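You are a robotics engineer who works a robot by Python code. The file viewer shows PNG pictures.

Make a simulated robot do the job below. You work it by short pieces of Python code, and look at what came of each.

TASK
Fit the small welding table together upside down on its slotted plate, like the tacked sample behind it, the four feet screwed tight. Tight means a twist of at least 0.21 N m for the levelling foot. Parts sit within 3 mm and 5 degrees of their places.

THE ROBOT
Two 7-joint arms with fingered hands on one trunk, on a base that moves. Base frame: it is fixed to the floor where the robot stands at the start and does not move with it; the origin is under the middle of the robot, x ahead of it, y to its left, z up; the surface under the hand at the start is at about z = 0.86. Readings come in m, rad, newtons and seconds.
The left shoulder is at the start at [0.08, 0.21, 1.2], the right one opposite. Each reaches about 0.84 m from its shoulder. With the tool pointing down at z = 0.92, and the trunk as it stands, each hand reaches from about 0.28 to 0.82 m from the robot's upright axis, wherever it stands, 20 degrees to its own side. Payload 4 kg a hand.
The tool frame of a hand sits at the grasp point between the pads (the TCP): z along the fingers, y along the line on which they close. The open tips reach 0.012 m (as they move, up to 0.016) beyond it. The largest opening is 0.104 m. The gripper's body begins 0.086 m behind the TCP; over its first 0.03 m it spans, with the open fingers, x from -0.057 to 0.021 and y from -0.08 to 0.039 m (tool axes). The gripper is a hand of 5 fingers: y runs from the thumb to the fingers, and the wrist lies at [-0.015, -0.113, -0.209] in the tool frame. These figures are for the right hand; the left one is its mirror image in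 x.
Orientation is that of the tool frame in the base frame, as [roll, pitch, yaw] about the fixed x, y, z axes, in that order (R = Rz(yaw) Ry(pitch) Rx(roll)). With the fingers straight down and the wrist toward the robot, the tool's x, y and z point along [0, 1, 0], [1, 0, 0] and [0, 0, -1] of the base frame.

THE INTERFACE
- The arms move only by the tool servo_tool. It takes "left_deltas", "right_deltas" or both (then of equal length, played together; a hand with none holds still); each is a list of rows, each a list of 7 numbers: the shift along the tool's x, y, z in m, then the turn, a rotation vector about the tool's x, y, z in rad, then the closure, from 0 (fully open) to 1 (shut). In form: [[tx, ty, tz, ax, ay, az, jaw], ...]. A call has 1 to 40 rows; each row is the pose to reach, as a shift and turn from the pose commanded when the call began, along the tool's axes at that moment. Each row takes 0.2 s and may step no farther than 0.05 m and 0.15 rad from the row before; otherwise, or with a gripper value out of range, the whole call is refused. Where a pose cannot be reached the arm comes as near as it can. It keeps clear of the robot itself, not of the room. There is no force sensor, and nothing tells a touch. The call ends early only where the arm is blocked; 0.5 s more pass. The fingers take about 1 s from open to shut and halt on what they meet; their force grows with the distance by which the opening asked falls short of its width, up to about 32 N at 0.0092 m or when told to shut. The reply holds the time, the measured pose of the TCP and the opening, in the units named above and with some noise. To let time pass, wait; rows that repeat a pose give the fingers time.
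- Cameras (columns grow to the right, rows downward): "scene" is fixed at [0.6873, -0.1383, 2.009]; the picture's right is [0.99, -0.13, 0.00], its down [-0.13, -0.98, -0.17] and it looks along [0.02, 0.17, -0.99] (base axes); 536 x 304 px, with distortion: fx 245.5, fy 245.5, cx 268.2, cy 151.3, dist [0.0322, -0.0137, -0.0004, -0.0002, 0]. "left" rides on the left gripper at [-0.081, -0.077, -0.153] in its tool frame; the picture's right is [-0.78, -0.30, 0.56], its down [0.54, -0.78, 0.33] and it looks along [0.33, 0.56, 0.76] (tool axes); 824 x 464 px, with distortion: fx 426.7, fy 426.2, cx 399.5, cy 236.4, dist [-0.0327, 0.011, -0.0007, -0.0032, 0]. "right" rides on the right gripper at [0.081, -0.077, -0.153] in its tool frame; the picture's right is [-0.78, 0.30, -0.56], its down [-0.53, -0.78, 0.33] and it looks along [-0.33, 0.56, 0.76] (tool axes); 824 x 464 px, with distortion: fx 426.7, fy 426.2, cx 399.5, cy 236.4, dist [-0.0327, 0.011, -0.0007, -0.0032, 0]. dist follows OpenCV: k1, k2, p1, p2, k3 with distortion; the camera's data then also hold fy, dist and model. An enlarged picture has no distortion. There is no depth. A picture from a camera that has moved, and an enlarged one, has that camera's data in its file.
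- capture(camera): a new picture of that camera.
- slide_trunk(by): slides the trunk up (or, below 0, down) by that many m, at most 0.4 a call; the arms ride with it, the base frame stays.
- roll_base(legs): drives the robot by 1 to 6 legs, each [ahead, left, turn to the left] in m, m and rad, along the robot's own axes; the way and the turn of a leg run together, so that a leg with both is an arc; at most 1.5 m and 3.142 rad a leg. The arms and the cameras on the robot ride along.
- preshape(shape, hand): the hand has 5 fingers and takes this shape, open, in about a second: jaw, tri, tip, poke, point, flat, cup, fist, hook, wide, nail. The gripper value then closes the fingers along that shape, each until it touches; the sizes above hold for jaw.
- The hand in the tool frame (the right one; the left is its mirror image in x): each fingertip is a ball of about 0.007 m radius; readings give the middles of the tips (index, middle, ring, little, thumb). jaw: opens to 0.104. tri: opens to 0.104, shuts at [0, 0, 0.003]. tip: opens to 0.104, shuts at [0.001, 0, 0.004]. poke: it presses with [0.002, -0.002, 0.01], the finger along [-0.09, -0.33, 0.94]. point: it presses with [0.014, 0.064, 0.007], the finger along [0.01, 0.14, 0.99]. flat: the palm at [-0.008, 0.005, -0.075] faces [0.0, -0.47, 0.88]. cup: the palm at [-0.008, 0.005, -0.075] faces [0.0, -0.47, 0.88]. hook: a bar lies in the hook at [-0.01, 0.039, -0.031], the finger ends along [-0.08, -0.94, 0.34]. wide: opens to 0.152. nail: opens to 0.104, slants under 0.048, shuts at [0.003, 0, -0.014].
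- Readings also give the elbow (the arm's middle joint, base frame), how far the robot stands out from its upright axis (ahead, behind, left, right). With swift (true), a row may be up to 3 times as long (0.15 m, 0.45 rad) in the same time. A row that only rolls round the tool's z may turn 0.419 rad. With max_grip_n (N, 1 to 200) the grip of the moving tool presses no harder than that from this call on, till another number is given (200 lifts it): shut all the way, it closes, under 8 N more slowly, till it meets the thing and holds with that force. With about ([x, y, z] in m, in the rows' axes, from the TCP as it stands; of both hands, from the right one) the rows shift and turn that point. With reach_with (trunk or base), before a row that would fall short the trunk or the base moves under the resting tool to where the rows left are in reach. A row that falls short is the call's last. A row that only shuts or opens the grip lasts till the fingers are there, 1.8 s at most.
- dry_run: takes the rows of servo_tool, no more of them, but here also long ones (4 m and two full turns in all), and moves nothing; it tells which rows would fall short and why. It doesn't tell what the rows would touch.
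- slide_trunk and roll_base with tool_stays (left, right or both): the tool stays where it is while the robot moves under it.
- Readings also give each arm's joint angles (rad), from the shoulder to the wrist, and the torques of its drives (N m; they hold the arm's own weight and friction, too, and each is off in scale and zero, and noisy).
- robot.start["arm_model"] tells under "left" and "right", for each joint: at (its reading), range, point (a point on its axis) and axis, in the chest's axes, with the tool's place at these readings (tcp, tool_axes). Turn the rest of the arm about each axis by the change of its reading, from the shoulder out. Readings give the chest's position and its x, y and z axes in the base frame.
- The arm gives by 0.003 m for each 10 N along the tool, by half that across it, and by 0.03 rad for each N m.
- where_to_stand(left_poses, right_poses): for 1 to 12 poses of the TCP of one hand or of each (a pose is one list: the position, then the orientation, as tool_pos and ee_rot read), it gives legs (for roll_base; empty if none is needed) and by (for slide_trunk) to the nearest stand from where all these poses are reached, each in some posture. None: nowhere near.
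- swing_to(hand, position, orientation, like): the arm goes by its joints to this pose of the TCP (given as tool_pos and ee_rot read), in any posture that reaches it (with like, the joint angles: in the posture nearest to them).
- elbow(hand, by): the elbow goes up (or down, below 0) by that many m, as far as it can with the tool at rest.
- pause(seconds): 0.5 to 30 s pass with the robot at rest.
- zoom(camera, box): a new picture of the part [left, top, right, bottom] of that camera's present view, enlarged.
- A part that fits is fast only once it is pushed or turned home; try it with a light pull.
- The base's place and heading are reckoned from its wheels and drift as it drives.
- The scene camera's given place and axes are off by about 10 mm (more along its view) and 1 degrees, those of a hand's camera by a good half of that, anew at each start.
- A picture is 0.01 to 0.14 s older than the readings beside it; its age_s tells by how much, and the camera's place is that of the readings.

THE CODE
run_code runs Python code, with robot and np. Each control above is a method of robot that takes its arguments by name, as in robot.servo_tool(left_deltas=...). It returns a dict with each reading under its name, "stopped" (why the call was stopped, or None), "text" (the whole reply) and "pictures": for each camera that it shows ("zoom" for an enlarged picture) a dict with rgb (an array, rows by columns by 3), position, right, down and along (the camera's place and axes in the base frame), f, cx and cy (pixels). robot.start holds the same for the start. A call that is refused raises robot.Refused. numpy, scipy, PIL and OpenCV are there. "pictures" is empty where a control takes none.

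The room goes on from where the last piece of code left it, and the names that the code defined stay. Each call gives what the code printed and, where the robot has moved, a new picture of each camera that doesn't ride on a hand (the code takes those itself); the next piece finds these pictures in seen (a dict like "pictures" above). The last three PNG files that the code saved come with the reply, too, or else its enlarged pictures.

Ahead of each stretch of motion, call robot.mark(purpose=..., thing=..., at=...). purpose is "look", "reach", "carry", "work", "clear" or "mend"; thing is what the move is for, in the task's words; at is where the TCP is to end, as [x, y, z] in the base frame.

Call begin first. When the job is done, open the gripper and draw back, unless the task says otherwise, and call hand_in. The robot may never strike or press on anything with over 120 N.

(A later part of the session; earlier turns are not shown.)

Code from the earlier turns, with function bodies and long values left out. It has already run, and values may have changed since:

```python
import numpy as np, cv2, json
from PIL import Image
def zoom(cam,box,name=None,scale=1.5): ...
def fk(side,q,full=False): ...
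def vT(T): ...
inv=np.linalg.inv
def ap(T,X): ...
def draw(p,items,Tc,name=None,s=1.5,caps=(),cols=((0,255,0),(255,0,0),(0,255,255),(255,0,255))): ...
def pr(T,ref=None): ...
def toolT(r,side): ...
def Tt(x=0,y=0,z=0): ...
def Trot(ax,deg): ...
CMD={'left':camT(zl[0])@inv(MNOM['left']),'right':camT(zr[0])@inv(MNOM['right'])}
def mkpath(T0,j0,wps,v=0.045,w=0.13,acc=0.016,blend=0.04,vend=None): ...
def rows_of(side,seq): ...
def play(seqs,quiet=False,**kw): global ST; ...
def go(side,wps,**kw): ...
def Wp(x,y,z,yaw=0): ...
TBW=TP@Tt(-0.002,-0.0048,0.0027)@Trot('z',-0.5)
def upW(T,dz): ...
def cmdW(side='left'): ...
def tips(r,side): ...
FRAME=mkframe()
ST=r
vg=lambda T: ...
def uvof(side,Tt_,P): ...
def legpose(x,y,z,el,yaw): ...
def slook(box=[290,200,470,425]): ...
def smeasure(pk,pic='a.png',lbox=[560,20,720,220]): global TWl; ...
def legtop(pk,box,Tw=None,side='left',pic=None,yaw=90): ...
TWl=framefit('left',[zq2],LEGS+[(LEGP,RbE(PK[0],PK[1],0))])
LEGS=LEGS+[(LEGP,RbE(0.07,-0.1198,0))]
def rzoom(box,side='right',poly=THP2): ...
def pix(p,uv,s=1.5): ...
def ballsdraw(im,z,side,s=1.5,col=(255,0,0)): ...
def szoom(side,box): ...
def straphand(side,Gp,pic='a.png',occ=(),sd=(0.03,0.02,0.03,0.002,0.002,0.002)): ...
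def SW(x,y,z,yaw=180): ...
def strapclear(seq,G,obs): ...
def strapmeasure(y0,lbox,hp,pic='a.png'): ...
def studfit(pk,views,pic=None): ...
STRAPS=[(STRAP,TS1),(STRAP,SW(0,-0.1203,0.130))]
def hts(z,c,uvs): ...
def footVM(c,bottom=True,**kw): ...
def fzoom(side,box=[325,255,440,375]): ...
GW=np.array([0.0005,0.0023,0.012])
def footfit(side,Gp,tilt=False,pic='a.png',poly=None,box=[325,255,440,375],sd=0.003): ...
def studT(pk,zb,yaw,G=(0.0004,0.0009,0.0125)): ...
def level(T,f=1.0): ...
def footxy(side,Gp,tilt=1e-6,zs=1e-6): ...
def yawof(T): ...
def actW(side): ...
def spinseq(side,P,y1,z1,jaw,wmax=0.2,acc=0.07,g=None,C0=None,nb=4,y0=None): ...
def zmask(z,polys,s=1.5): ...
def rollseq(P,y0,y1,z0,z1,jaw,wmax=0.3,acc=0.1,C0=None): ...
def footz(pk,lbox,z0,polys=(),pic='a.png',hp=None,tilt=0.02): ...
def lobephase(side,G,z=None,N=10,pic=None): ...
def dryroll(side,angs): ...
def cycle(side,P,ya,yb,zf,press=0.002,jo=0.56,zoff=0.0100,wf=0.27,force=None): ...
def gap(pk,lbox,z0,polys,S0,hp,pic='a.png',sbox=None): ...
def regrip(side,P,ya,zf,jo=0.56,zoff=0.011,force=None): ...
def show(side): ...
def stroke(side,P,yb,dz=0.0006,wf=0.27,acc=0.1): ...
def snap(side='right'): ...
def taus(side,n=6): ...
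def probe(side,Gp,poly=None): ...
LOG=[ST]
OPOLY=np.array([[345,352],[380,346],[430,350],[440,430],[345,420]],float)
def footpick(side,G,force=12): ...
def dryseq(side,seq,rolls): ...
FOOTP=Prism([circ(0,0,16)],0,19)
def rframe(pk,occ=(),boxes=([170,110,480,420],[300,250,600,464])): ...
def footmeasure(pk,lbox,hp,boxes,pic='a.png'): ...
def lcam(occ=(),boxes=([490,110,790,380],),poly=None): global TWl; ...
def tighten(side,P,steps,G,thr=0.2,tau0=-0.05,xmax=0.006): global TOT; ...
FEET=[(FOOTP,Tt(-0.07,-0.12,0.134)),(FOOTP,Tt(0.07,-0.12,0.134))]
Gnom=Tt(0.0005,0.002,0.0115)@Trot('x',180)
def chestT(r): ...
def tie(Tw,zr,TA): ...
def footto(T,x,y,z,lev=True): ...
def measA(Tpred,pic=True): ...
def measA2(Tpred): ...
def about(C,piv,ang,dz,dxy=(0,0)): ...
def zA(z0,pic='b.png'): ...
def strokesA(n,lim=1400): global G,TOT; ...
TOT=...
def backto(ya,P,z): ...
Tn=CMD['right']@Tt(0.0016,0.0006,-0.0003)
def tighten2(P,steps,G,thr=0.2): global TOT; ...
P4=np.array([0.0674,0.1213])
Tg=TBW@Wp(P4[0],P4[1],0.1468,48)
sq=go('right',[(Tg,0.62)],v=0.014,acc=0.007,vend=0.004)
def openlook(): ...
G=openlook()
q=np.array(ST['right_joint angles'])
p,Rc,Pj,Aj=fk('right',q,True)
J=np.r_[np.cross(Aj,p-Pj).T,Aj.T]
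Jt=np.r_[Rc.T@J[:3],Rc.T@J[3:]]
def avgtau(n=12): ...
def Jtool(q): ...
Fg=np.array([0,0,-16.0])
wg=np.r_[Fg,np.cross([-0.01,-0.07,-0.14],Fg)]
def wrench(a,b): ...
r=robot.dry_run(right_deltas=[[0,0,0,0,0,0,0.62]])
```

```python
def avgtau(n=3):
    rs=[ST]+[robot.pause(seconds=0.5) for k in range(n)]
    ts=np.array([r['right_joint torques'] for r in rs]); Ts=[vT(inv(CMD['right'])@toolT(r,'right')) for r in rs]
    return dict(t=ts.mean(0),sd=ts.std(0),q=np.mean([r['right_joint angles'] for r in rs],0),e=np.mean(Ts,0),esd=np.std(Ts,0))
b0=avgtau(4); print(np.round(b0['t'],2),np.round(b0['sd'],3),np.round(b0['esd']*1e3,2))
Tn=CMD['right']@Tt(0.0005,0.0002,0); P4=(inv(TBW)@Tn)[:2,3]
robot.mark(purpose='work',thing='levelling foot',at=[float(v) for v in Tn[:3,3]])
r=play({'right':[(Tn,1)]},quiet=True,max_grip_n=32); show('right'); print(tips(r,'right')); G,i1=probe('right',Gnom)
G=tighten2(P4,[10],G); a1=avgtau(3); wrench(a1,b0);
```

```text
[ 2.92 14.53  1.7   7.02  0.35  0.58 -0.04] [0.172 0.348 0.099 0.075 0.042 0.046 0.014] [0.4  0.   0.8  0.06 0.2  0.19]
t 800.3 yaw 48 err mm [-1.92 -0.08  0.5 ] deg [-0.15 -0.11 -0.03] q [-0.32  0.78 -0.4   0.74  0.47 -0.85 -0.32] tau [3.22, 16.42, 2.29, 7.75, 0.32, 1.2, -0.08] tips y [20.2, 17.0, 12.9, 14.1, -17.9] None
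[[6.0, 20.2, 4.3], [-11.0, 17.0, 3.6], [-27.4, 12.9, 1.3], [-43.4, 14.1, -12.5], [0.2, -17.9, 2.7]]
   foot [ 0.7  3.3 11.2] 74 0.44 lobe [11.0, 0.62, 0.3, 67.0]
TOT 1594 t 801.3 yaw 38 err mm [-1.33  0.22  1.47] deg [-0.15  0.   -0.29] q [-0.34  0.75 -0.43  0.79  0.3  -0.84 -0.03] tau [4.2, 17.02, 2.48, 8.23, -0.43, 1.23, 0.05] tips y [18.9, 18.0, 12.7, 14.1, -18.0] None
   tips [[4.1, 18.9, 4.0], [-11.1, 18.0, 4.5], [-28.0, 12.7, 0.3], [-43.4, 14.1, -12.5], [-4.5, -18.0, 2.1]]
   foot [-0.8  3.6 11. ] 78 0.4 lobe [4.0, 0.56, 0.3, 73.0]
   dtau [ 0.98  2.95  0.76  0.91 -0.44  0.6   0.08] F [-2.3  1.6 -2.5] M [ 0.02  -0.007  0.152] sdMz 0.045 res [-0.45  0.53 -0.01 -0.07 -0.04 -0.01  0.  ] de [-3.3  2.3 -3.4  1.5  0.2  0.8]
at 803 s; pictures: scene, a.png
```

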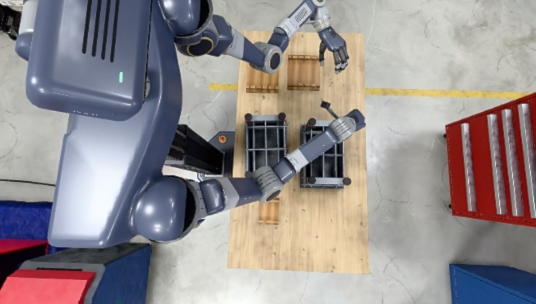

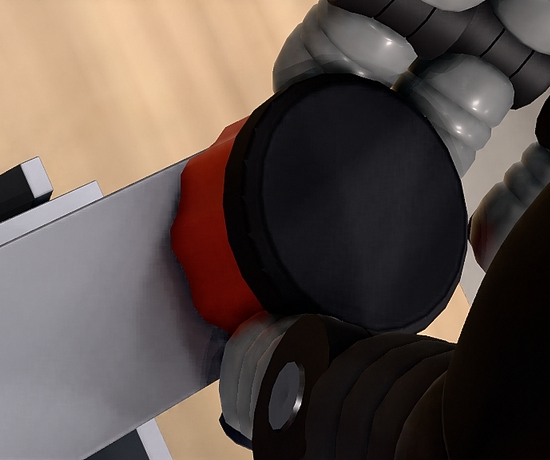

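```python
def twiststep(ang,dx,n=2):
    global G,TOT
    Tn=CMD['right']@Tt(dx,0,0)@Trot('z',ang); r=play({'right':[(Tn,1)]},quiet=True); TOT+=ang; show('right'); print('   tips',tips(r,'right')); G,i1=probe('right',G); a=avgtau(n); w=wrench(a,b0); Image.fromarray(i1).save('a.png'); return w,a
w,a2=twiststep(7,-0.003)
```

```text
t 803.4 yaw 31 err mm [1.   1.25 0.37] deg [-0.15  0.23 -0.64] q [-0.36  0.74 -0.42  0.81  0.19 -0.85  0.15] tau [4.8, 17.78, 2.99, 8.65, -0.79, 1.34, 0.13] tips y [18.9, 16.8, 12.7, 14.1, -18.6] None
   tips [[4.1, 18.9, 4.0], [-12.4, 16.8, 2.2], [-28.0, 12.7, 0.3], [-43.4, 14.1, -12.5], [-1.8, -18.6, 2.7]]
   foot [-0.4  3.5 11.1] 74 0.36 lobe [6.7, 0.65, 0.27, 69.0]
   dtau [ 2.01  3.55  1.24  1.41 -0.91  0.73  0.13] F [-4.   2.3 -3.8] M [-0.003 -0.012  0.266] sdMz 0.044 res [-0.7  -0.01 -0.01  0.1  -0.07 -0.01  0.  ] de [ -0.8   6.  -12.3   3.8   0.9  -0.2]
at 804 s; pictures: scene, a.png
```

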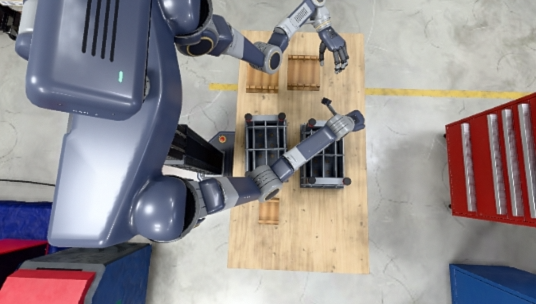

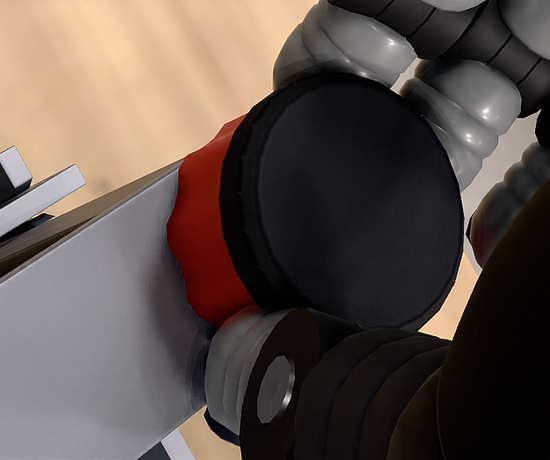

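```python
w,a3=twiststep(7,-0.002)
```

```text
t 804.9 yaw 24 err mm [2.63 1.27 0.37] deg [-0.55 -0.06 -0.48] q [-0.39  0.73 -0.41  0.82  0.06 -0.87  0.35] tau [5.52, 18.04, 2.48, 7.56, -1.24, 1.05, 0.15] tips y [18.9, 18.4, 12.7, 14.1, -17.9] None
   tips [[4.1, 18.9, 4.0], [-12.6, 18.4, 3.0], [-28.0, 12.7, 0.3], [-43.4, 14.1, -12.5], [-3.1, -17.9, 2.9]]
   foot [-0.9  3.8 11.6] 84 0.35 lobe [3.4, 0.68, 0.35, 72.0]
   dtau [ 2.76  3.49  1.15  0.58 -1.25  0.44  0.15] F [-5.   3.3 -2.5] M [-0.017 -0.016  0.338] sdMz 0.044 res [-0.79  0.45 -0.23 -0.08 -0.08 -0.02  0.  ] de [-7.8  1.  -9.5  5.   0.2  0.8]
at 806 s; pictures: scene, a.png
```

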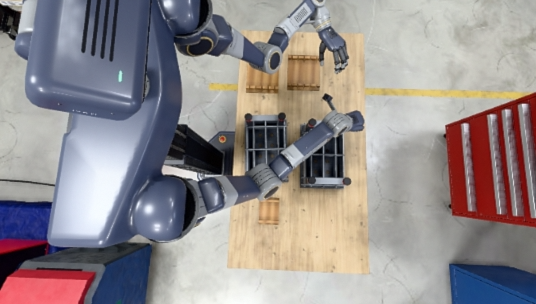

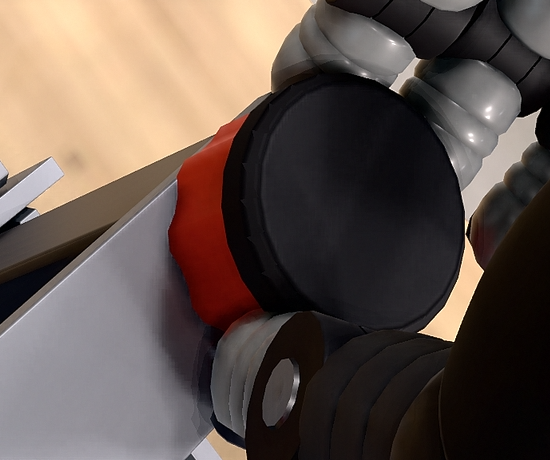

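```python
w,a4=twiststep(6,-0.0022)
```

```text
t 806.5 yaw 18 err mm [2.3  0.8  0.97] deg [-0.49  0.4  -1.04] q [-0.41  0.73 -0.4   0.81 -0.02 -0.9   0.49] tau [6.6, 17.57, 3.11, 7.54, -1.72, 0.91, 0.15] tips y [19.4, 18.4, 12.7, 14.1, -17.5] None
   tips [[5.3, 19.4, 4.7], [-12.6, 18.4, 3.0], [-28.0, 12.7, 0.3], [-43.4, 14.1, -12.5], [-3.2, -17.5, 3.0]]
   foot [-1.4  4.2 12.4] 72 0.66 lobe [2.3, 0.7, 0.34, 71.0]
   dtau [ 3.4   3.14  1.42  0.59 -1.55  0.28  0.17] F [-5.8  3.9 -2.9] M [-0.049 -0.017  0.388] sdMz 0.043 res [-0.93 -0.1  -0.14 -0.01 -0.09 -0.01  0.  ] de [ -6.8   7.7 -16.5   4.7   0.3   0.3]
at 807 s; pictures: scene, a.png
```

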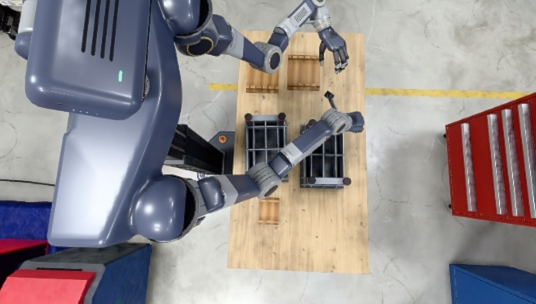

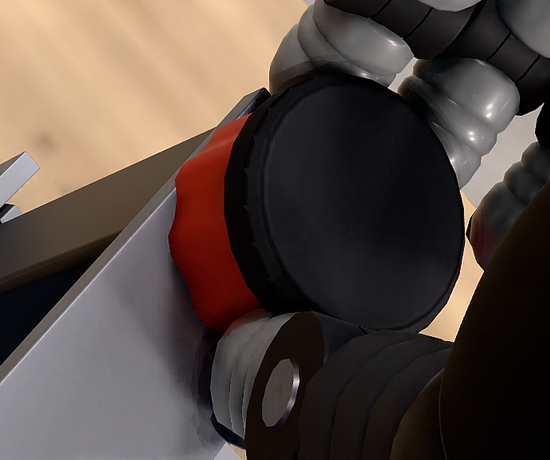

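```python
Tn=CMD['right']@Tt(0.004,0,0)
robot.mark(purpose='clear',thing='levelling foot',at=[float(v) for v in upW(Tn,0.05)[:3,3]])
r=play({'right':[(Tn,0.56)]},quiet=True); show('right'); b1=avgtau(3); print('with end zero:'); wrench(a4,b1); wrench(b1,b0)
G=openlook()
# earlier test of foot B, single readings
wrench(dict(t=np.array([3.57,12.45,-2.8,5.66,-0.95,-0.27,0.05]),q=np.array([-1.47,0.82,1.17,0.98,-1.38,-1.2,1.32]),e=np.zeros(6)),dict(t=np.array([2.54,10.56,-2.58,5.62,-0.58,0.27,-0.055]),q=np.array([-1.53,0.77,1.2,1.1,-1.27,-1.1,1.075]),e=np.zeros(6)))
wrench(dict(t=np.array([3.71,18.42,-1.26,7.25,-1.09,0.93,0.21]),q=np.array([-0.82,1.02,0.47,0.31,-1.07,-1.12,1.42]),e=np.zeros(6)),dict(t=np.array([3.03,16.88,-0.59,6.02,-0.67,-0.01,-0.04]),q=np.array([-0.82,1.02,0.47,0.31,-1.07,-1.12,1.42]),e=np.zeros(6)))
import linecache
ks=[k for k in linecache.cache if str(k).startswith('code')]; print(len(ks),ks[-3:])
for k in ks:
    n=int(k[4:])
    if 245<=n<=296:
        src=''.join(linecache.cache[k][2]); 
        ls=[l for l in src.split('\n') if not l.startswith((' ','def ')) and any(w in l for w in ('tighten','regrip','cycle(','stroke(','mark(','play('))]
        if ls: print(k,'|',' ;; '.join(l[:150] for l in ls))
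```

```text
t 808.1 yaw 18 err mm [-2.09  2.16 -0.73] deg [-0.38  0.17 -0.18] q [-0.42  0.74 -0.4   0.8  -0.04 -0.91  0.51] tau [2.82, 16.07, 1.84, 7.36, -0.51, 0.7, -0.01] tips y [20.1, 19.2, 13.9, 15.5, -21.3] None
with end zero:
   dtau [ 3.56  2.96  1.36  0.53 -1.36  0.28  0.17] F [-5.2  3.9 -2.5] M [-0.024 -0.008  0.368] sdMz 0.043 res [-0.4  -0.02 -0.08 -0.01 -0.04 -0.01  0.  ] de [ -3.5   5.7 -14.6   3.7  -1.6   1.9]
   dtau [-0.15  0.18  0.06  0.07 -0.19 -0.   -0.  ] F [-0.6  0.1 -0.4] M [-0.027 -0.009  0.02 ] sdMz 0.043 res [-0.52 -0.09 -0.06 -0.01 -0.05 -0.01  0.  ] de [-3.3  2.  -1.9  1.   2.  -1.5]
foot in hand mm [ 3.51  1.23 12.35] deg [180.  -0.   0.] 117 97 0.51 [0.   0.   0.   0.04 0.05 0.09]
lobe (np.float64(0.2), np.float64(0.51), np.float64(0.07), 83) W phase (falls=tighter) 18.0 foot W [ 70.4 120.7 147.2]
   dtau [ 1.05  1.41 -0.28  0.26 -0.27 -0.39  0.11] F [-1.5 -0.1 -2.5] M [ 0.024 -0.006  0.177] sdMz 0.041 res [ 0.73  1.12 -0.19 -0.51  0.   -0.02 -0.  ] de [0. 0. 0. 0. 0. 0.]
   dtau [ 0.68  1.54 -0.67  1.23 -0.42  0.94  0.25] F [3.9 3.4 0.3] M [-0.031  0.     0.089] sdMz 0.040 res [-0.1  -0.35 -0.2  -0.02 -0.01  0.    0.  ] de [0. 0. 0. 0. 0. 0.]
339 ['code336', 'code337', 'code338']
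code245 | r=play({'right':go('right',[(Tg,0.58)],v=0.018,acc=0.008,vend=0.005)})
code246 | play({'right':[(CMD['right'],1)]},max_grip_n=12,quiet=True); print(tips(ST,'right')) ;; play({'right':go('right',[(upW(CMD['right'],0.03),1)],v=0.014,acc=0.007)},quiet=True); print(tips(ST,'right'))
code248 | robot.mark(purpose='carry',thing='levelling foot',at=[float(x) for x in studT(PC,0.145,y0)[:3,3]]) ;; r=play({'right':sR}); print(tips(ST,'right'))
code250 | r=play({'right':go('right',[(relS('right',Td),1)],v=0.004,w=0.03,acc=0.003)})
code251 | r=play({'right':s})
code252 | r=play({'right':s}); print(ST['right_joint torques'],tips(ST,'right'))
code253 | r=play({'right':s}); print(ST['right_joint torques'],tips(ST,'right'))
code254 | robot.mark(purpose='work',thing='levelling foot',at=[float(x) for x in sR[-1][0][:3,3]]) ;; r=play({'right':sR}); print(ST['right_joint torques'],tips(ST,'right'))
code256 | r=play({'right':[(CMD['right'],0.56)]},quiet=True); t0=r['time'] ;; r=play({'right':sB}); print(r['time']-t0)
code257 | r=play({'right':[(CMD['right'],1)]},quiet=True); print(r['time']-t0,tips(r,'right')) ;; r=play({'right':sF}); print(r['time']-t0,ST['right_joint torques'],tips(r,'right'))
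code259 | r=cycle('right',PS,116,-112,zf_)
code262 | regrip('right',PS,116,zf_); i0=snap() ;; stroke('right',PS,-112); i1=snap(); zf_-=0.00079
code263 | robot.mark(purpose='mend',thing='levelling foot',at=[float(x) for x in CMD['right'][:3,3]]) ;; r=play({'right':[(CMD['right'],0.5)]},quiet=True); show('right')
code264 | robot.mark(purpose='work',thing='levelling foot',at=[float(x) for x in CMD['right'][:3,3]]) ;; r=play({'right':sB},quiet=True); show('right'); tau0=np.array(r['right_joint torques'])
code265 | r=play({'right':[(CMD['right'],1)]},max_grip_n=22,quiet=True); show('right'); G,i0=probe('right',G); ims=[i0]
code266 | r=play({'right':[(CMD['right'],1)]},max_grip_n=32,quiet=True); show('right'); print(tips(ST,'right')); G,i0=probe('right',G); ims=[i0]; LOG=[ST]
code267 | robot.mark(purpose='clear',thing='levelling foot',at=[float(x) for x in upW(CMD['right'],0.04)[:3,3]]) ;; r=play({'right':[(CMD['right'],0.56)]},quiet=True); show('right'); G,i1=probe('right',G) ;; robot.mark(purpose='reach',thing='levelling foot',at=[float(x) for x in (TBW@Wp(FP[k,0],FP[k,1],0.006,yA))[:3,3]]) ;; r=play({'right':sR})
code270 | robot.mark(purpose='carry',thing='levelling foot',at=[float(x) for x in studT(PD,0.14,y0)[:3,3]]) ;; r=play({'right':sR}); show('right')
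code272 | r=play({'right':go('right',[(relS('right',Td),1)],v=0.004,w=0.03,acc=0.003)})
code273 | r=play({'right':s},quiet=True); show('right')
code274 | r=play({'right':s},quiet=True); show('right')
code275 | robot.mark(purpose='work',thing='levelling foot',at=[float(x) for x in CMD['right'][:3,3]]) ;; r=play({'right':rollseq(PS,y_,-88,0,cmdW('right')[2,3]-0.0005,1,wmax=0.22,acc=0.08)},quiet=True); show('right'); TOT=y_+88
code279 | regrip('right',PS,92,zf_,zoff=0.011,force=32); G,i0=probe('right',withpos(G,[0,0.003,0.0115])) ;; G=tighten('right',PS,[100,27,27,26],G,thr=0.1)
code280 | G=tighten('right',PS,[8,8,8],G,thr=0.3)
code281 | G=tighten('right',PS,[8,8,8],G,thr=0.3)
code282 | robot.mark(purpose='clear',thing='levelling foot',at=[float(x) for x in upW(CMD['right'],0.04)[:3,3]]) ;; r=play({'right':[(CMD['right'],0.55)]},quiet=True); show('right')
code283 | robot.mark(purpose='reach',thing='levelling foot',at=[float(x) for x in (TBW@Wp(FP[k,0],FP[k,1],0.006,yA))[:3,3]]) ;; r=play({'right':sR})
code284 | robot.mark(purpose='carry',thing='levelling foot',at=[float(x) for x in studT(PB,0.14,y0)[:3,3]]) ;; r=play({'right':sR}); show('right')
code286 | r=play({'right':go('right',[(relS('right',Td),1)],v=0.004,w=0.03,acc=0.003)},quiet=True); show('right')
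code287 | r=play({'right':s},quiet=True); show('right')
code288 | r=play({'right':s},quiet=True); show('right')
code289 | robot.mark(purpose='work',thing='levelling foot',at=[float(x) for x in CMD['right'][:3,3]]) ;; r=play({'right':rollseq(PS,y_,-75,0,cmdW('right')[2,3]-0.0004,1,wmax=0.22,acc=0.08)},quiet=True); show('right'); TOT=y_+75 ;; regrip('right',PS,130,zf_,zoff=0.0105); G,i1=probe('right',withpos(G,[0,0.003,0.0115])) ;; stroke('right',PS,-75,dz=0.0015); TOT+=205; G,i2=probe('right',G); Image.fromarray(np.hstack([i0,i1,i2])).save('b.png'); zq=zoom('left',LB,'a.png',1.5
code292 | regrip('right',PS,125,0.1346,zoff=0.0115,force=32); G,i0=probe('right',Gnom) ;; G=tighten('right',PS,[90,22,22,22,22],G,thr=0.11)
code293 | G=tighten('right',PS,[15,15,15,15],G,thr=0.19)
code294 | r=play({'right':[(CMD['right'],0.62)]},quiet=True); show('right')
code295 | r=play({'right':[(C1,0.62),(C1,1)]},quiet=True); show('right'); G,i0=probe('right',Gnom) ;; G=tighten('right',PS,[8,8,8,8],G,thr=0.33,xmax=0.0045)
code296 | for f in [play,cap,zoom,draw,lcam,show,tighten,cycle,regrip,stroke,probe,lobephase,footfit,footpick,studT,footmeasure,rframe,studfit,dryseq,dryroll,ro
at 810 s; pictures: scene, a.png
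```

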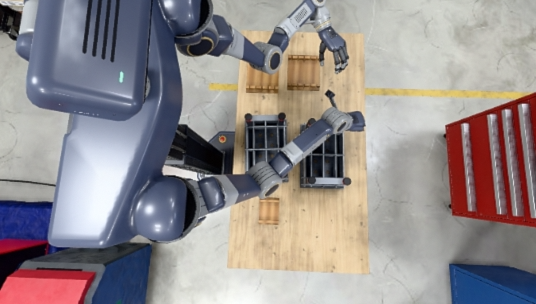

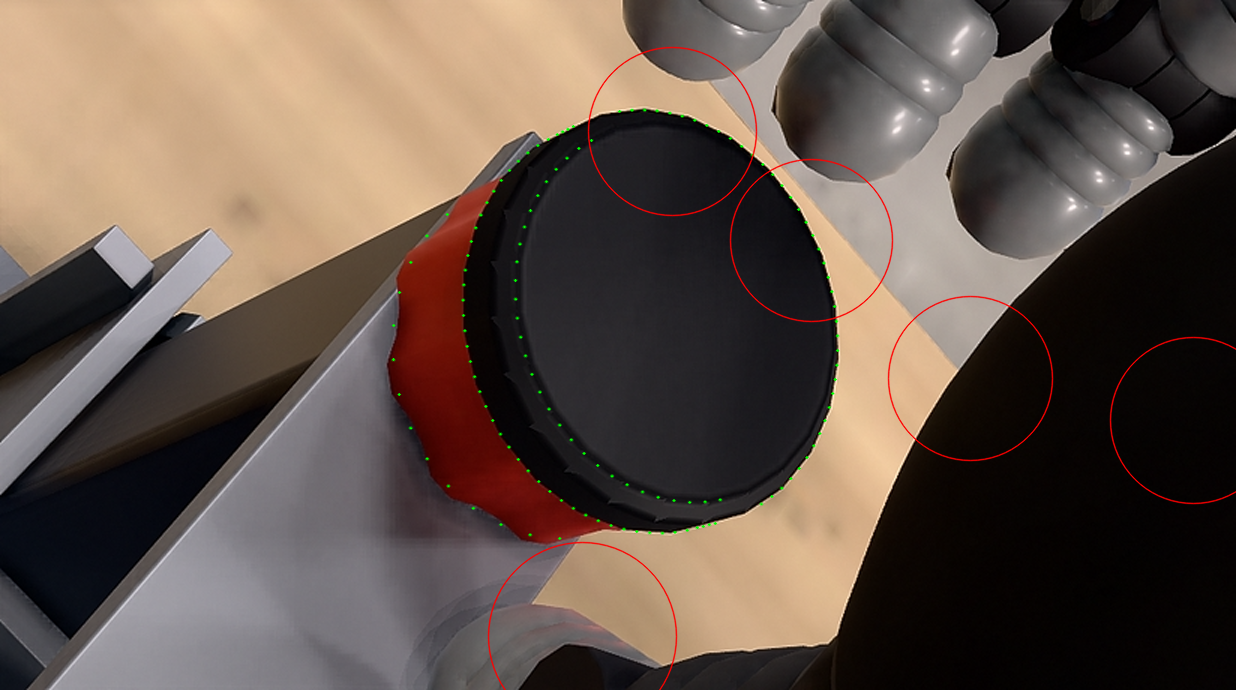

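```python
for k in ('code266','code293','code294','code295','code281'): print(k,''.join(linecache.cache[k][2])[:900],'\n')
print(len(LOG))
mk_=lambda r:dict(t=np.array(r['right_joint torques']),q=np.array(r['right_joint angles']),e=np.zeros(6))
for r in LOG:
    print(r['time'],r['right_joint torques'],np.round((inv(TBW)@toolT(r,'right'))[:3,3]*1e3,1),round(yawof(inv(TBW)@toolT(r,'right')))); wrench(mk_(r),mk_(LOG[0]))
```

```text
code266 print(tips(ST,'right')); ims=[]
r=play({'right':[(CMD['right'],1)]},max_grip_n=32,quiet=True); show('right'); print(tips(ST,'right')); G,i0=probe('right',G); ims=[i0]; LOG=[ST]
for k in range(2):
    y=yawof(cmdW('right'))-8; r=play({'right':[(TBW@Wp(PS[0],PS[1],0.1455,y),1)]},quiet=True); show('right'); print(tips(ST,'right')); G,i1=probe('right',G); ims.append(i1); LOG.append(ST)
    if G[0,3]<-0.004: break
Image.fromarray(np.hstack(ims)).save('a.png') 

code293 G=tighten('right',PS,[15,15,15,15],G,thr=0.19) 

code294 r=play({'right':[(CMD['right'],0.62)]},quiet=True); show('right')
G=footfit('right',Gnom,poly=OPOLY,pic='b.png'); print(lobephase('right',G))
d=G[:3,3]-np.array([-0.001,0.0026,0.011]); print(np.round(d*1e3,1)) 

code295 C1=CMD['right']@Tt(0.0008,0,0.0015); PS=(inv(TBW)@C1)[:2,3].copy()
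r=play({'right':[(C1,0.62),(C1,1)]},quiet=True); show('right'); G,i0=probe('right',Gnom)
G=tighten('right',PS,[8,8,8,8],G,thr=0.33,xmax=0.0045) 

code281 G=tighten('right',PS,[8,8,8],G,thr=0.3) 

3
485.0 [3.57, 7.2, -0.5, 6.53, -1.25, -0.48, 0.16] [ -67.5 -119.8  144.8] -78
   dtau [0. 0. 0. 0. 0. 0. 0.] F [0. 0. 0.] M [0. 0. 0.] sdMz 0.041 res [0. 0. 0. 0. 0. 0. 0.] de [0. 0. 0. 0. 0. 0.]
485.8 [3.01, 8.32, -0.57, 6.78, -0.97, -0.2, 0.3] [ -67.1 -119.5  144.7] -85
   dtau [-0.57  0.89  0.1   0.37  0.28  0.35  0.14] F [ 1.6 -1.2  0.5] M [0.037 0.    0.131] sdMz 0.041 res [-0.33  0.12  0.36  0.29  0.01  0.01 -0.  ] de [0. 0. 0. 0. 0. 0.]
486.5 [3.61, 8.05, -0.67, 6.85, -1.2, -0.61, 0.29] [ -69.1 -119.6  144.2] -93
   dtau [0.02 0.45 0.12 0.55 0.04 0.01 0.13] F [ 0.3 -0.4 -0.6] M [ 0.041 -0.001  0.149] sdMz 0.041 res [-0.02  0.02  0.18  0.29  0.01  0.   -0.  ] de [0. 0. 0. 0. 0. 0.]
at 810 s; pictures: none, as the robot has not moved
```

```python
C0=CMD['right']; PBx=np.array([-0.0712,0.1208]); Tg=TBW@Wp(PBx[0],PBx[1],0.1466,20)
wps=[(upW(C0,0.04),0.56),(upW(Tg,0.04),0.56),(Tg,0.62)]
sq=mkpath(C0,0.56,wps,v=0.03,acc=0.011,vend=0.005,blend=0.02)
print([tuple(np.round((inv(TBW)@T)[:3,3]*1e3)) for T,_ in sq])
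txt=robot.dry_run(right_deltas=rows_of('right',sq))['text']; assert txt.startswith('every'),txt
robot.mark(purpose='mend',thing='levelling foot',at=[float(v) for v in Tg[:3,3]])
r=play({'right':sq},quiet=True); show('right'); G=openlook()
```

```text
[(np.float64(70.0), np.float64(119.0), np.float64(153.0)), (np.float64(70.0), np.float64(120.0), np.float64(169.0)), (np.float64(59.0), np.float64(120.0), np.float64(185.0)), (np.float64(32.0), np.float64(120.0), np.float64(187.0)), (np.float64(4.0), np.float64(120.0), np.float64(187.0)), (np.float64(-24.0), np.float64(120.0), np.float64(187.0)), (np.float64(-50.0), np.float64(121.0), np.float64(187.0)), (np.float64(-67.0), np.float64(121.0), np.float64(181.0)), (np.float64(-71.0), np.float64(121.0), np.float64(169.0)), (np.float64(-71.0), np.float64(121.0), np.float64(157.0)), (np.float64(-71.0), np.float64(121.0), np.float64(149.0)), (np.float64(-71.0), np.float64(121.0), np.float64(147.0))]
t 812.5 yaw 20 err mm [-1.14  1.29 -0.3 ] deg [0.15 0.17 0.16] q [-0.46  0.36 -0.47  1.35 -0.21 -1.14  0.65] tau [2.87, 9.15, 1.28, 7.16, -0.39, 0.56, -0.02] tips y [27.6, 27.1, 28.0, 31.0, -27.6] None
foot in hand mm [ 0.83  2.43 12.66] deg [180.  -0.  -0.] 123 106 0.69 [0.   0.   0.   0.07 0.07 0.14]
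lobe (np.float64(0.0), np.float64(0.51), np.float64(0.08), 83) W phase (falls=tighter) 19.8 foot W [-69.6 120.5 146.2]
at 813 s; pictures: scene, a.png
```

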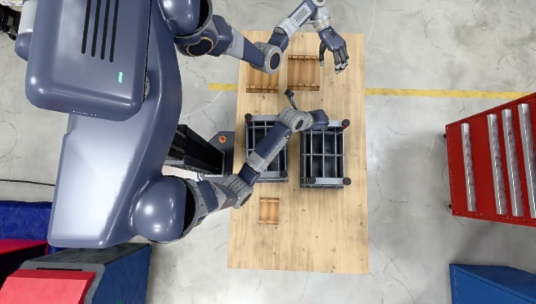

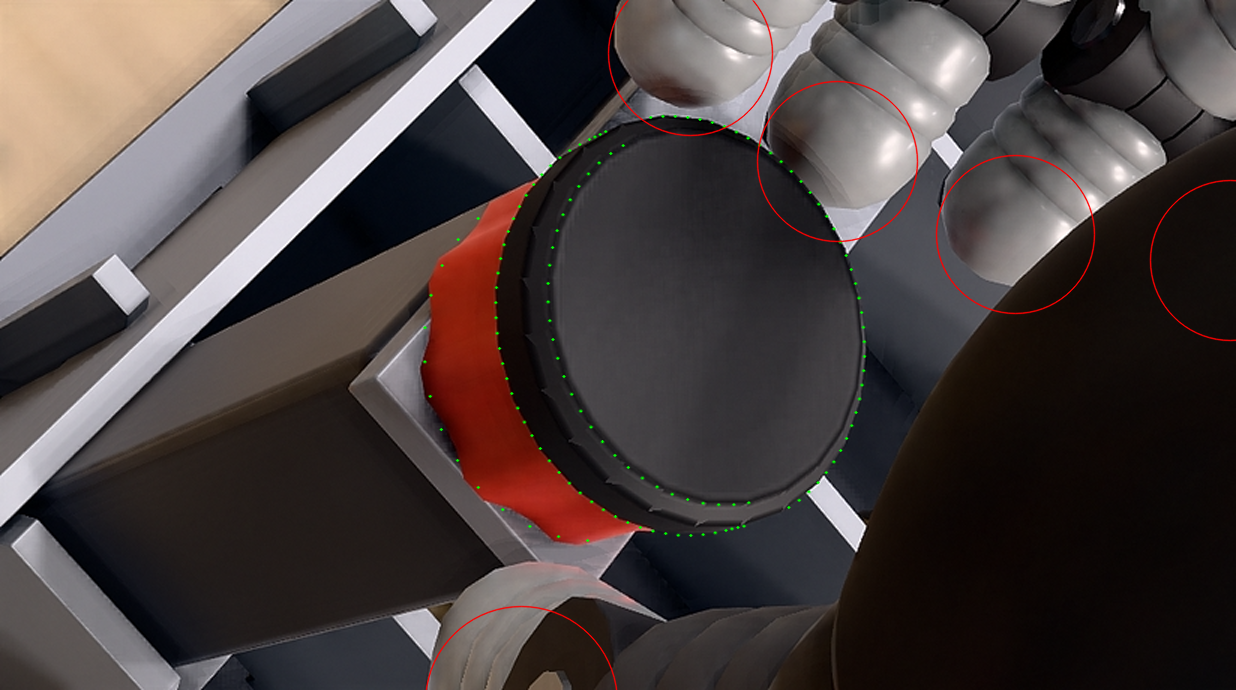

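```python
print(np.round(ap(inv(TBW),ST['right_elbow']),3))
b0=avgtau(2)
Tn=CMD['right']@Tt(0,0,0.0005)
robot.mark(purpose='work',thing='levelling foot',at=[float(v) for v in Tn[:3,3]])
r=play({'right':[(Tn,1)]},quiet=True,max_grip_n=32); show('right'); print(tips(r,'right')); G,i1=probe('right',Gnom)
w,a1=twiststep(10,-0.003,n=1)
if w[5]<0.36 and abs(G[0,3])<0.003: w,a2=twiststep(6,-0.0025,n=1)
```

```text
[-0.348 -0.17   0.306]
t 815.4 yaw 20 err mm [-0.26  2.05 -0.2 ] deg [-0.09  0.23 -0.01] q [-0.46  0.37 -0.47  1.35 -0.21 -1.13  0.65] tau [3.55, 11.63, 2.2, 6.96, -0.8, 0.84, -0.06] tips y [19.8, 17.7, 12.9, 14.4, -18.7] None
[[6.3, 19.8, 3.3], [-11.4, 17.7, 4.2], [-26.3, 12.9, -0.3], [-42.0, 14.4, -11.5], [-0.5, -18.7, 2.6]]
   foot [ 0.6  3.8 11.3] 82 0.8 lobe [0.7, 0.44, 0.43, 63.0]
Traceback (most recent call last):
  File "code341", line 6, in <module>
    w,a1=twiststep(10,-0.003,n=1)
         ~~~~~~~~~^^^^^^^^^^^^^^^
  File "code335", line 3, in twiststep
    Tn=CMD['right']@Tt(dx,0,0)@Trot('z',ang); r=play({'right':[(Tn,1)]},quiet=True); TOT+=ang; show('right'); print('   tips',tips(r,'right')); G,i1=probe('right',G); a=avgtau(n); w=wrench(a,b0); Image.fromarray(i1).save('a.png'); return w,a
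                                                ~~~~^^^^^^^^^^^^^^^^^^^^^^^^^^^^^^^
  File "code22", line 44, in play
    r=robot.servo_tool(**{k+'_deltas':rows_of(k,s[a:a+40]) for k,s in seqs.items()},**kw); ST=r
Refused: row 1 steps farther than a row can; nothing moved
at 815 s; pictures: scene, 1814_zoom.png
```

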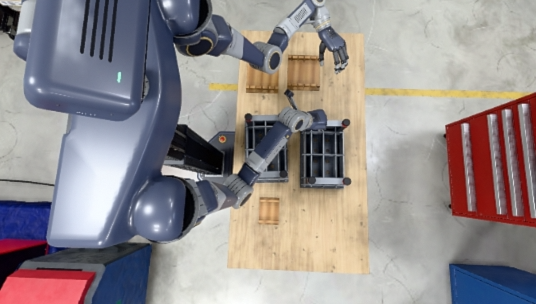

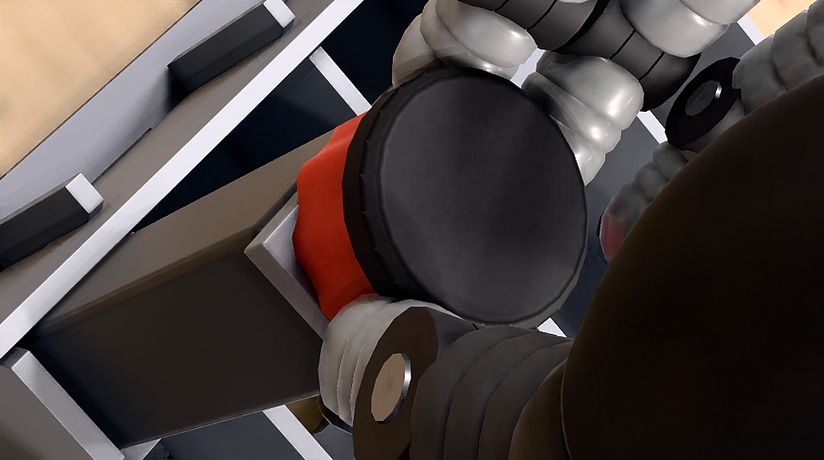

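```python
w,a1=twiststep(8,-0.002,n=1)
if w[5]<0.36 and abs(G[0,3])<0.003: w,a2=twiststep(7,-0.0025,n=1)
```

```text
t 816.1 yaw 12 err mm [-1.08  1.29 -0.5 ] deg [-0.55  0.29  0.3 ] q [-0.5   0.38 -0.46  1.33 -0.3  -1.2   0.83] tau [3.67, 11.31, 2.23, 6.71, -0.93, 0.63, -0.02] tips y [19.2, 17.9, 12.9, 14.4, -16.4] None
   tips [[9.0, 19.2, 4.3], [-12.3, 17.9, 2.6], [-26.3, 12.9, -0.3], [-42.0, 14.4, -11.5], [-0.3, -16.4, 2.3]]
   foot [ 1.1  4.5 11.3] 86 0.71 lobe [29.2, 0.42, 0.48, 70.0]
   dtau [ 0.94  1.8   0.87 -0.19 -0.55  0.22 -0.  ] F [-0.9  3.1  0.3] M [ 0.022 -0.001 -0.005] sdMz 0.041 res [-0.19  0.76  0.12 -0.16  0.01 -0.01 -0.  ] de [-10.9   1.3   2.4  -0.1  -0.1   0. ]
t 817.3 yaw 5 err mm [0.59 1.4  0.1 ] deg [-0.49 -0.11  0.  ] q [-0.55  0.4  -0.45  1.3  -0.35 -1.26  0.96] tau [4.62, 11.36, 2.45, 6.89, -1.44, 0.55, -0.01] tips y [17.4, 17.9, 12.9, 14.4, -16.5] None
   tips [[12.1, 17.4, 3.9], [-12.3, 17.9, 2.6], [-26.3, 12.9, -0.3], [-42.0, 14.4, -11.5], [-2.4, -16.5, 2.2]]
   foot [ 1.7  4.8 11.3] 99 0.6 lobe [21.7, 0.45, 0.47, 75.0]
   dtau [ 1.74  1.95  1.   -0.31 -0.88  0.14  0.06] F [-1.4  4.2  0.3] M [-0.007 -0.003  0.077] sdMz 0.041 res [-0.09  0.68 -0.12 -0.2  -0.01 -0.01  0.  ] de [-8.8 -5.7 -2.8  1.7 -0.1  0. ]
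at 818 s; pictures: scene, a.png
```

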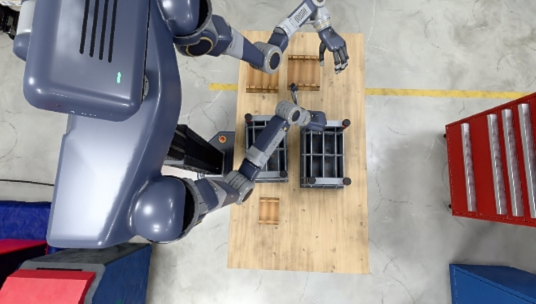

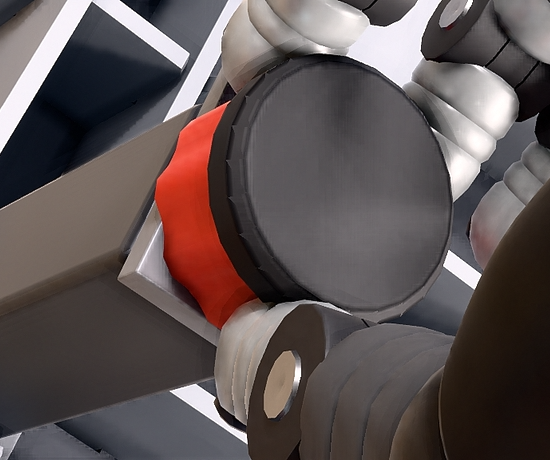

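```python
Tg=TBW@Wp(PBx[0]+0.0003,PBx[1],0.1460,-3.2)
robot.mark(purpose='mend',thing='levelling foot',at=[float(v) for v in Tg[:3,3]])
r=play({'right':[(CMD['right']@Tt(0.002,0,0),0.58),(Tg,0.6),(Tg,0.62)]},quiet=True); show('right'); G=openlook(); b0=avgtau(1)
```

```text
t 819.9 yaw -3 err mm [-0.83  1.91 -0.1 ] deg [-0.38  0.    0.11] q [-0.61  0.44 -0.44  1.24 -0.4  -1.34  1.14] tau [2.41, 10.15, 0.95, 6.42, -0.73, 0.2, -0.01] tips y [27.1, 27.6, 26.4, 28.6, -28.5] None
foot in hand mm [ 0.69  1.62 11.13] deg [-180.    0.   -0.] 121 112 0.42 [0.   0.   0.   0.03 0.04 0.07]
lobe (np.float64(12.8), np.float64(0.49), np.float64(0.09), 83) W phase (falls=tighter) 19.9 foot W [-69.7 120.1 147. ]
at 820 s; pictures: scene, a.png
```

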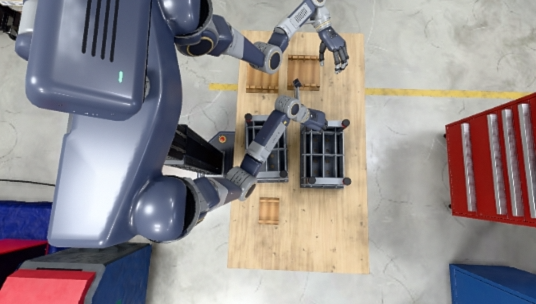

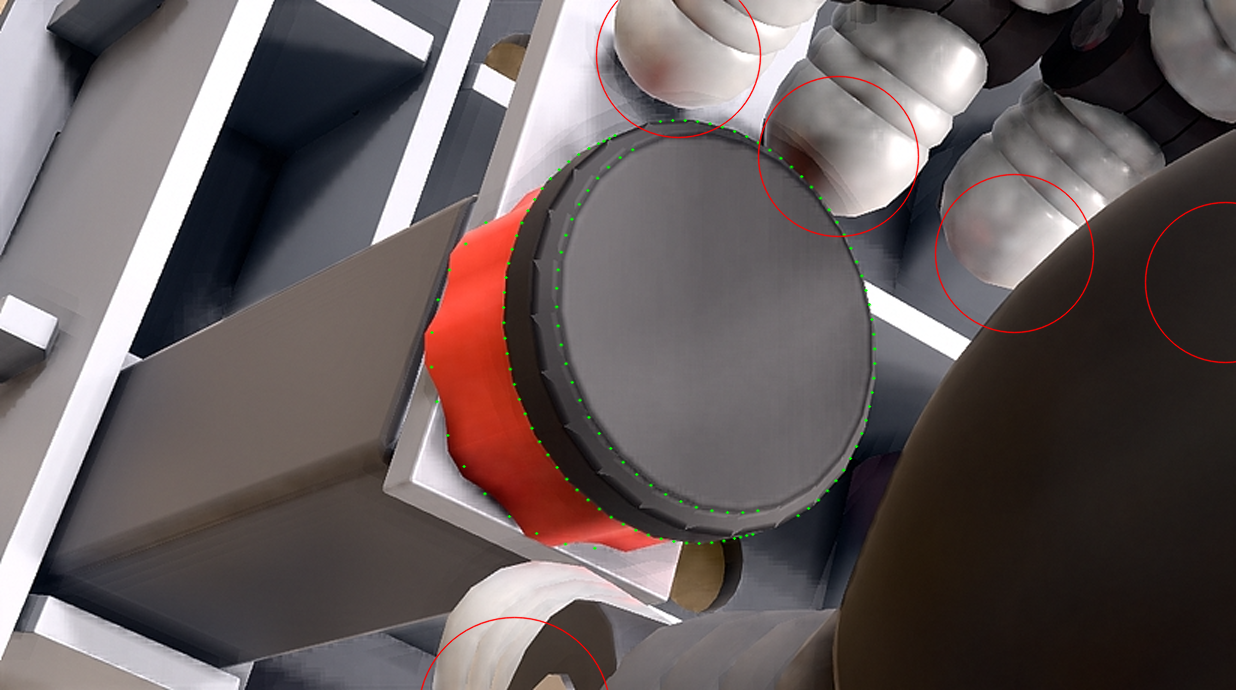

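```python
Tn=CMD['right']@Tt(-0.0003,-0.0007,-0.0007); P5=(inv(TBW)@Tn)[:2,3]
robot.mark(purpose='work',thing='levelling foot',at=[float(v) for v in Tn[:3,3]])
r=play({'right':[(Tn,1)]},quiet=True,max_grip_n=32); show('right'); print(tips(r,'right')); G,i1=probe('right',Gnom)
G=tighten2(P5,[10],G); a1=avgtau(1); wrench(a1,b0);
```

```text
t 821.0 yaw -3 err mm [-0.48  2.39  0.8 ] deg [-0.38  0.    0.11] q [-0.61  0.44 -0.44  1.24 -0.4  -1.35  1.14] tau [2.74, 10.43, 1.09, 6.67, -0.67, 0.19, -0.04] tips y [21.4, 20.1, 21.5, 24.2, -21.4] None
[[6.0, 21.4, 3.8], [-11.2, 20.1, 4.5], [-27.3, 21.5, -0.1], [-42.3, 24.2, -11.7], [0.0, -21.4, 2.7]]
   foot [ 0.4  2.2 10.5] 98 0.44 lobe [13.3, 0.29, 0.46, 83.0]
TOT 1639 t 822.2 yaw -13 err mm [-1.87  1.27  0.07] deg [-0.49  0.29 -0.15] q [-0.67  0.49 -0.42  1.17 -0.44 -1.44  1.32] tau [3.13, 11.91, 1.34, 6.8, -0.96, 0.03, 0.04] tips y [19.1, 18.6, 12.1, 13.8, -17.6] None
   tips [[7.9, 19.1, 3.5], [-11.5, 18.6, 3.9], [-27.9, 12.1, 0.0], [-42.5, 13.8, -11.4], [-2.1, -17.6, 2.0]]
   foot [-1.1  4.1 11.1] 96 0.65 lobe [2.6, 0.64, 0.29, 69.0]
   dtau [ 0.62  1.45  0.34  0.37 -0.23 -0.04  0.06] F [-0.3  0.6 -1.4] M [0.052 0.    0.063] sdMz 0.041 res [ 0.22  0.71  0.09 -0.03  0.03 -0.   -0.  ] de [-2.   5.5 -4.5 -1.  -0.5  0.1]
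at 823 s; pictures: scene, a.png
```

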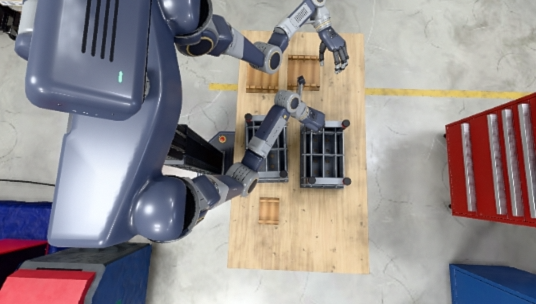

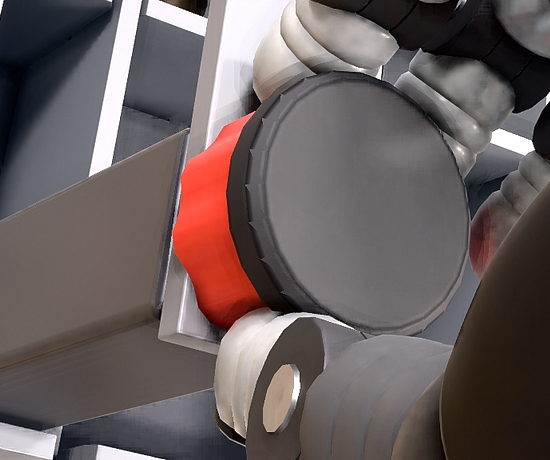

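```python
w,a2=twiststep(7,-0.003,n=1)
```

```text
t 823.8 yaw -20 err mm [0.33 1.09 0.17] deg [-0.32  0.11 -0.16] q [-0.7   0.52 -0.4   1.12 -0.45 -1.51  1.43] tau [3.23, 11.49, 1.29, 6.99, -0.87, -0.41, 0.05] tips y [18.4, 17.3, 12.1, 13.8, -17.2] None
   tips [[9.5, 18.4, 4.3], [-11.7, 17.3, 4.2], [-27.9, 12.1, 0.0], [-42.5, 13.8, -11.4], [-2.7, -17.2, 2.1]]
   foot [-0.3  5.3 11.9] 89 0.6 lobe [32.5, 0.62, 0.37, 72.0]
   dtau [ 0.52  0.95  0.37  0.81 -0.1  -0.48  0.12] F [-1.7 -1.  -3.2] M [0.072 0.001 0.213] sdMz 0.041 res [ 0.35  0.38  0.17  0.16  0.03 -0.   -0.  ] de [ 1.   2.5 -5.2  1.1 -0.4  0. ]
at 824 s; pictures: scene, a.png
```

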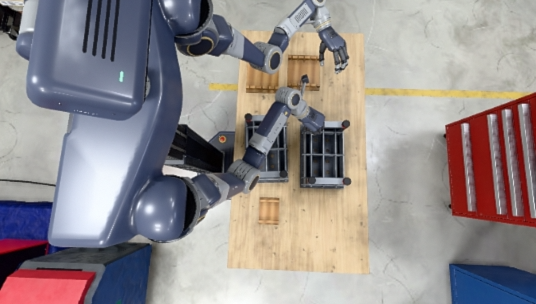

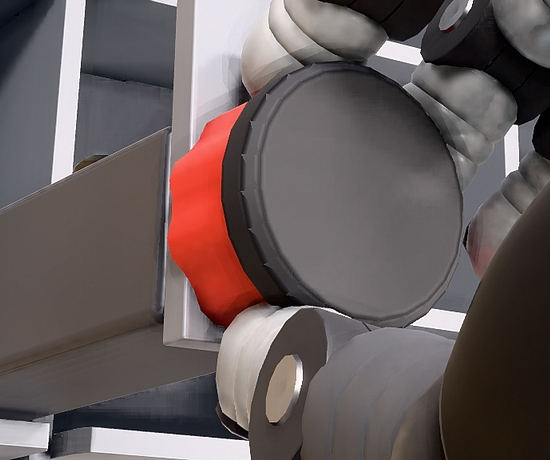

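```python
w,a3=twiststep(5,-0.003,n=2)
```

```text
t 825.0 yaw -25 err mm [0.41 2.44 1.47] deg [ 0.02  0.   -0.63] q [-0.72  0.54 -0.38  1.1  -0.45 -1.55  1.49] tau [3.26, 12.03, 1.02, 7.37, -1.01, -0.49, 0.12] tips y [19.9, 17.7, 12.1, 13.8, -17.6] None
   tips [[6.4, 19.9, 4.3], [-10.0, 17.7, 4.1], [-27.9, 12.1, 0.0], [-42.5, 13.8, -11.4], [-0.3, -17.6, 2.1]]
   foot [ 0.2  5.9 13.8] 92 0.7 lobe [30.4, 0.67, 0.48, 74.0]
   dtau [ 1.06  1.57  0.34  0.67 -0.38 -0.13  0.17] F [-0.3  0.9 -2.3] M [0.053 0.    0.19 ] sdMz 0.041 res [ 0.43  0.46 -0.01  0.09  0.03 -0.   -0.  ] de [ 3.   0.5 -8.3  0.7 -0.3  0.6]
at 826 s; pictures: scene, a.png
```

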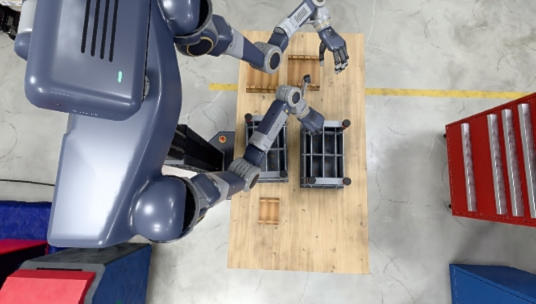

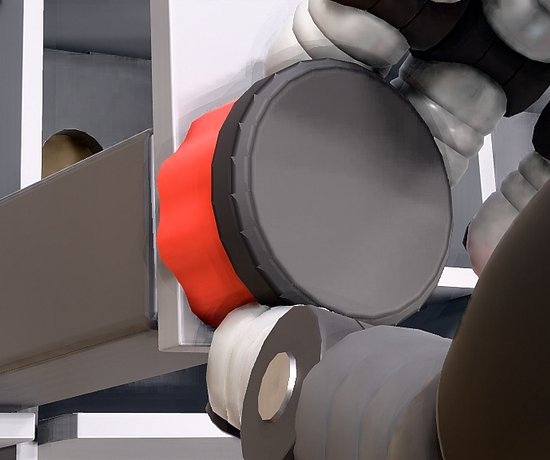

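```python
FA=(FOOTP,Tt(0.07,0.12,0.134)); zs=lcam(); draw(zs[0],[(FRAME,np.eye(4))]+LEGS+STRAPS+FEET+[FA],TWl,'a.png',1.5,cols=((0,255,0),))
zq=zoom('left',[620,120,730,225],'b.png',1.2); print('cmd',pr(cmdW('right')),'act',pr(actW('right')))
G,i1=probe('right',G); print(tips(robot.pause(seconds=0.5),'right'))
```

```text
frame mm [ 0.53  3.72 -0.92] deg [ 0.4  -0.13  0.32] 3163 2766 0.43 [0.19 0.22 0.09 0.02 0.05 0.03]
cmd mm [-73.34 114.8  146.67] deg [180.    0.   64.8] act mm [-70.95 114.13 145.2 ] deg [-179.98    0.     65.43]
   foot [ 7.3  5.6 11.1] 102 0.56 lobe [28.9, 0.62, 0.36, 73.0]
[[3.0, 21.5, 4.0], [-9.8, 9.8, 0.9], [-27.9, 12.1, 0.0], [-42.5, 13.8, -11.4], [3.5, -13.9, 1.8]]
at 827 s; pictures: scene, a.png, b.png
```

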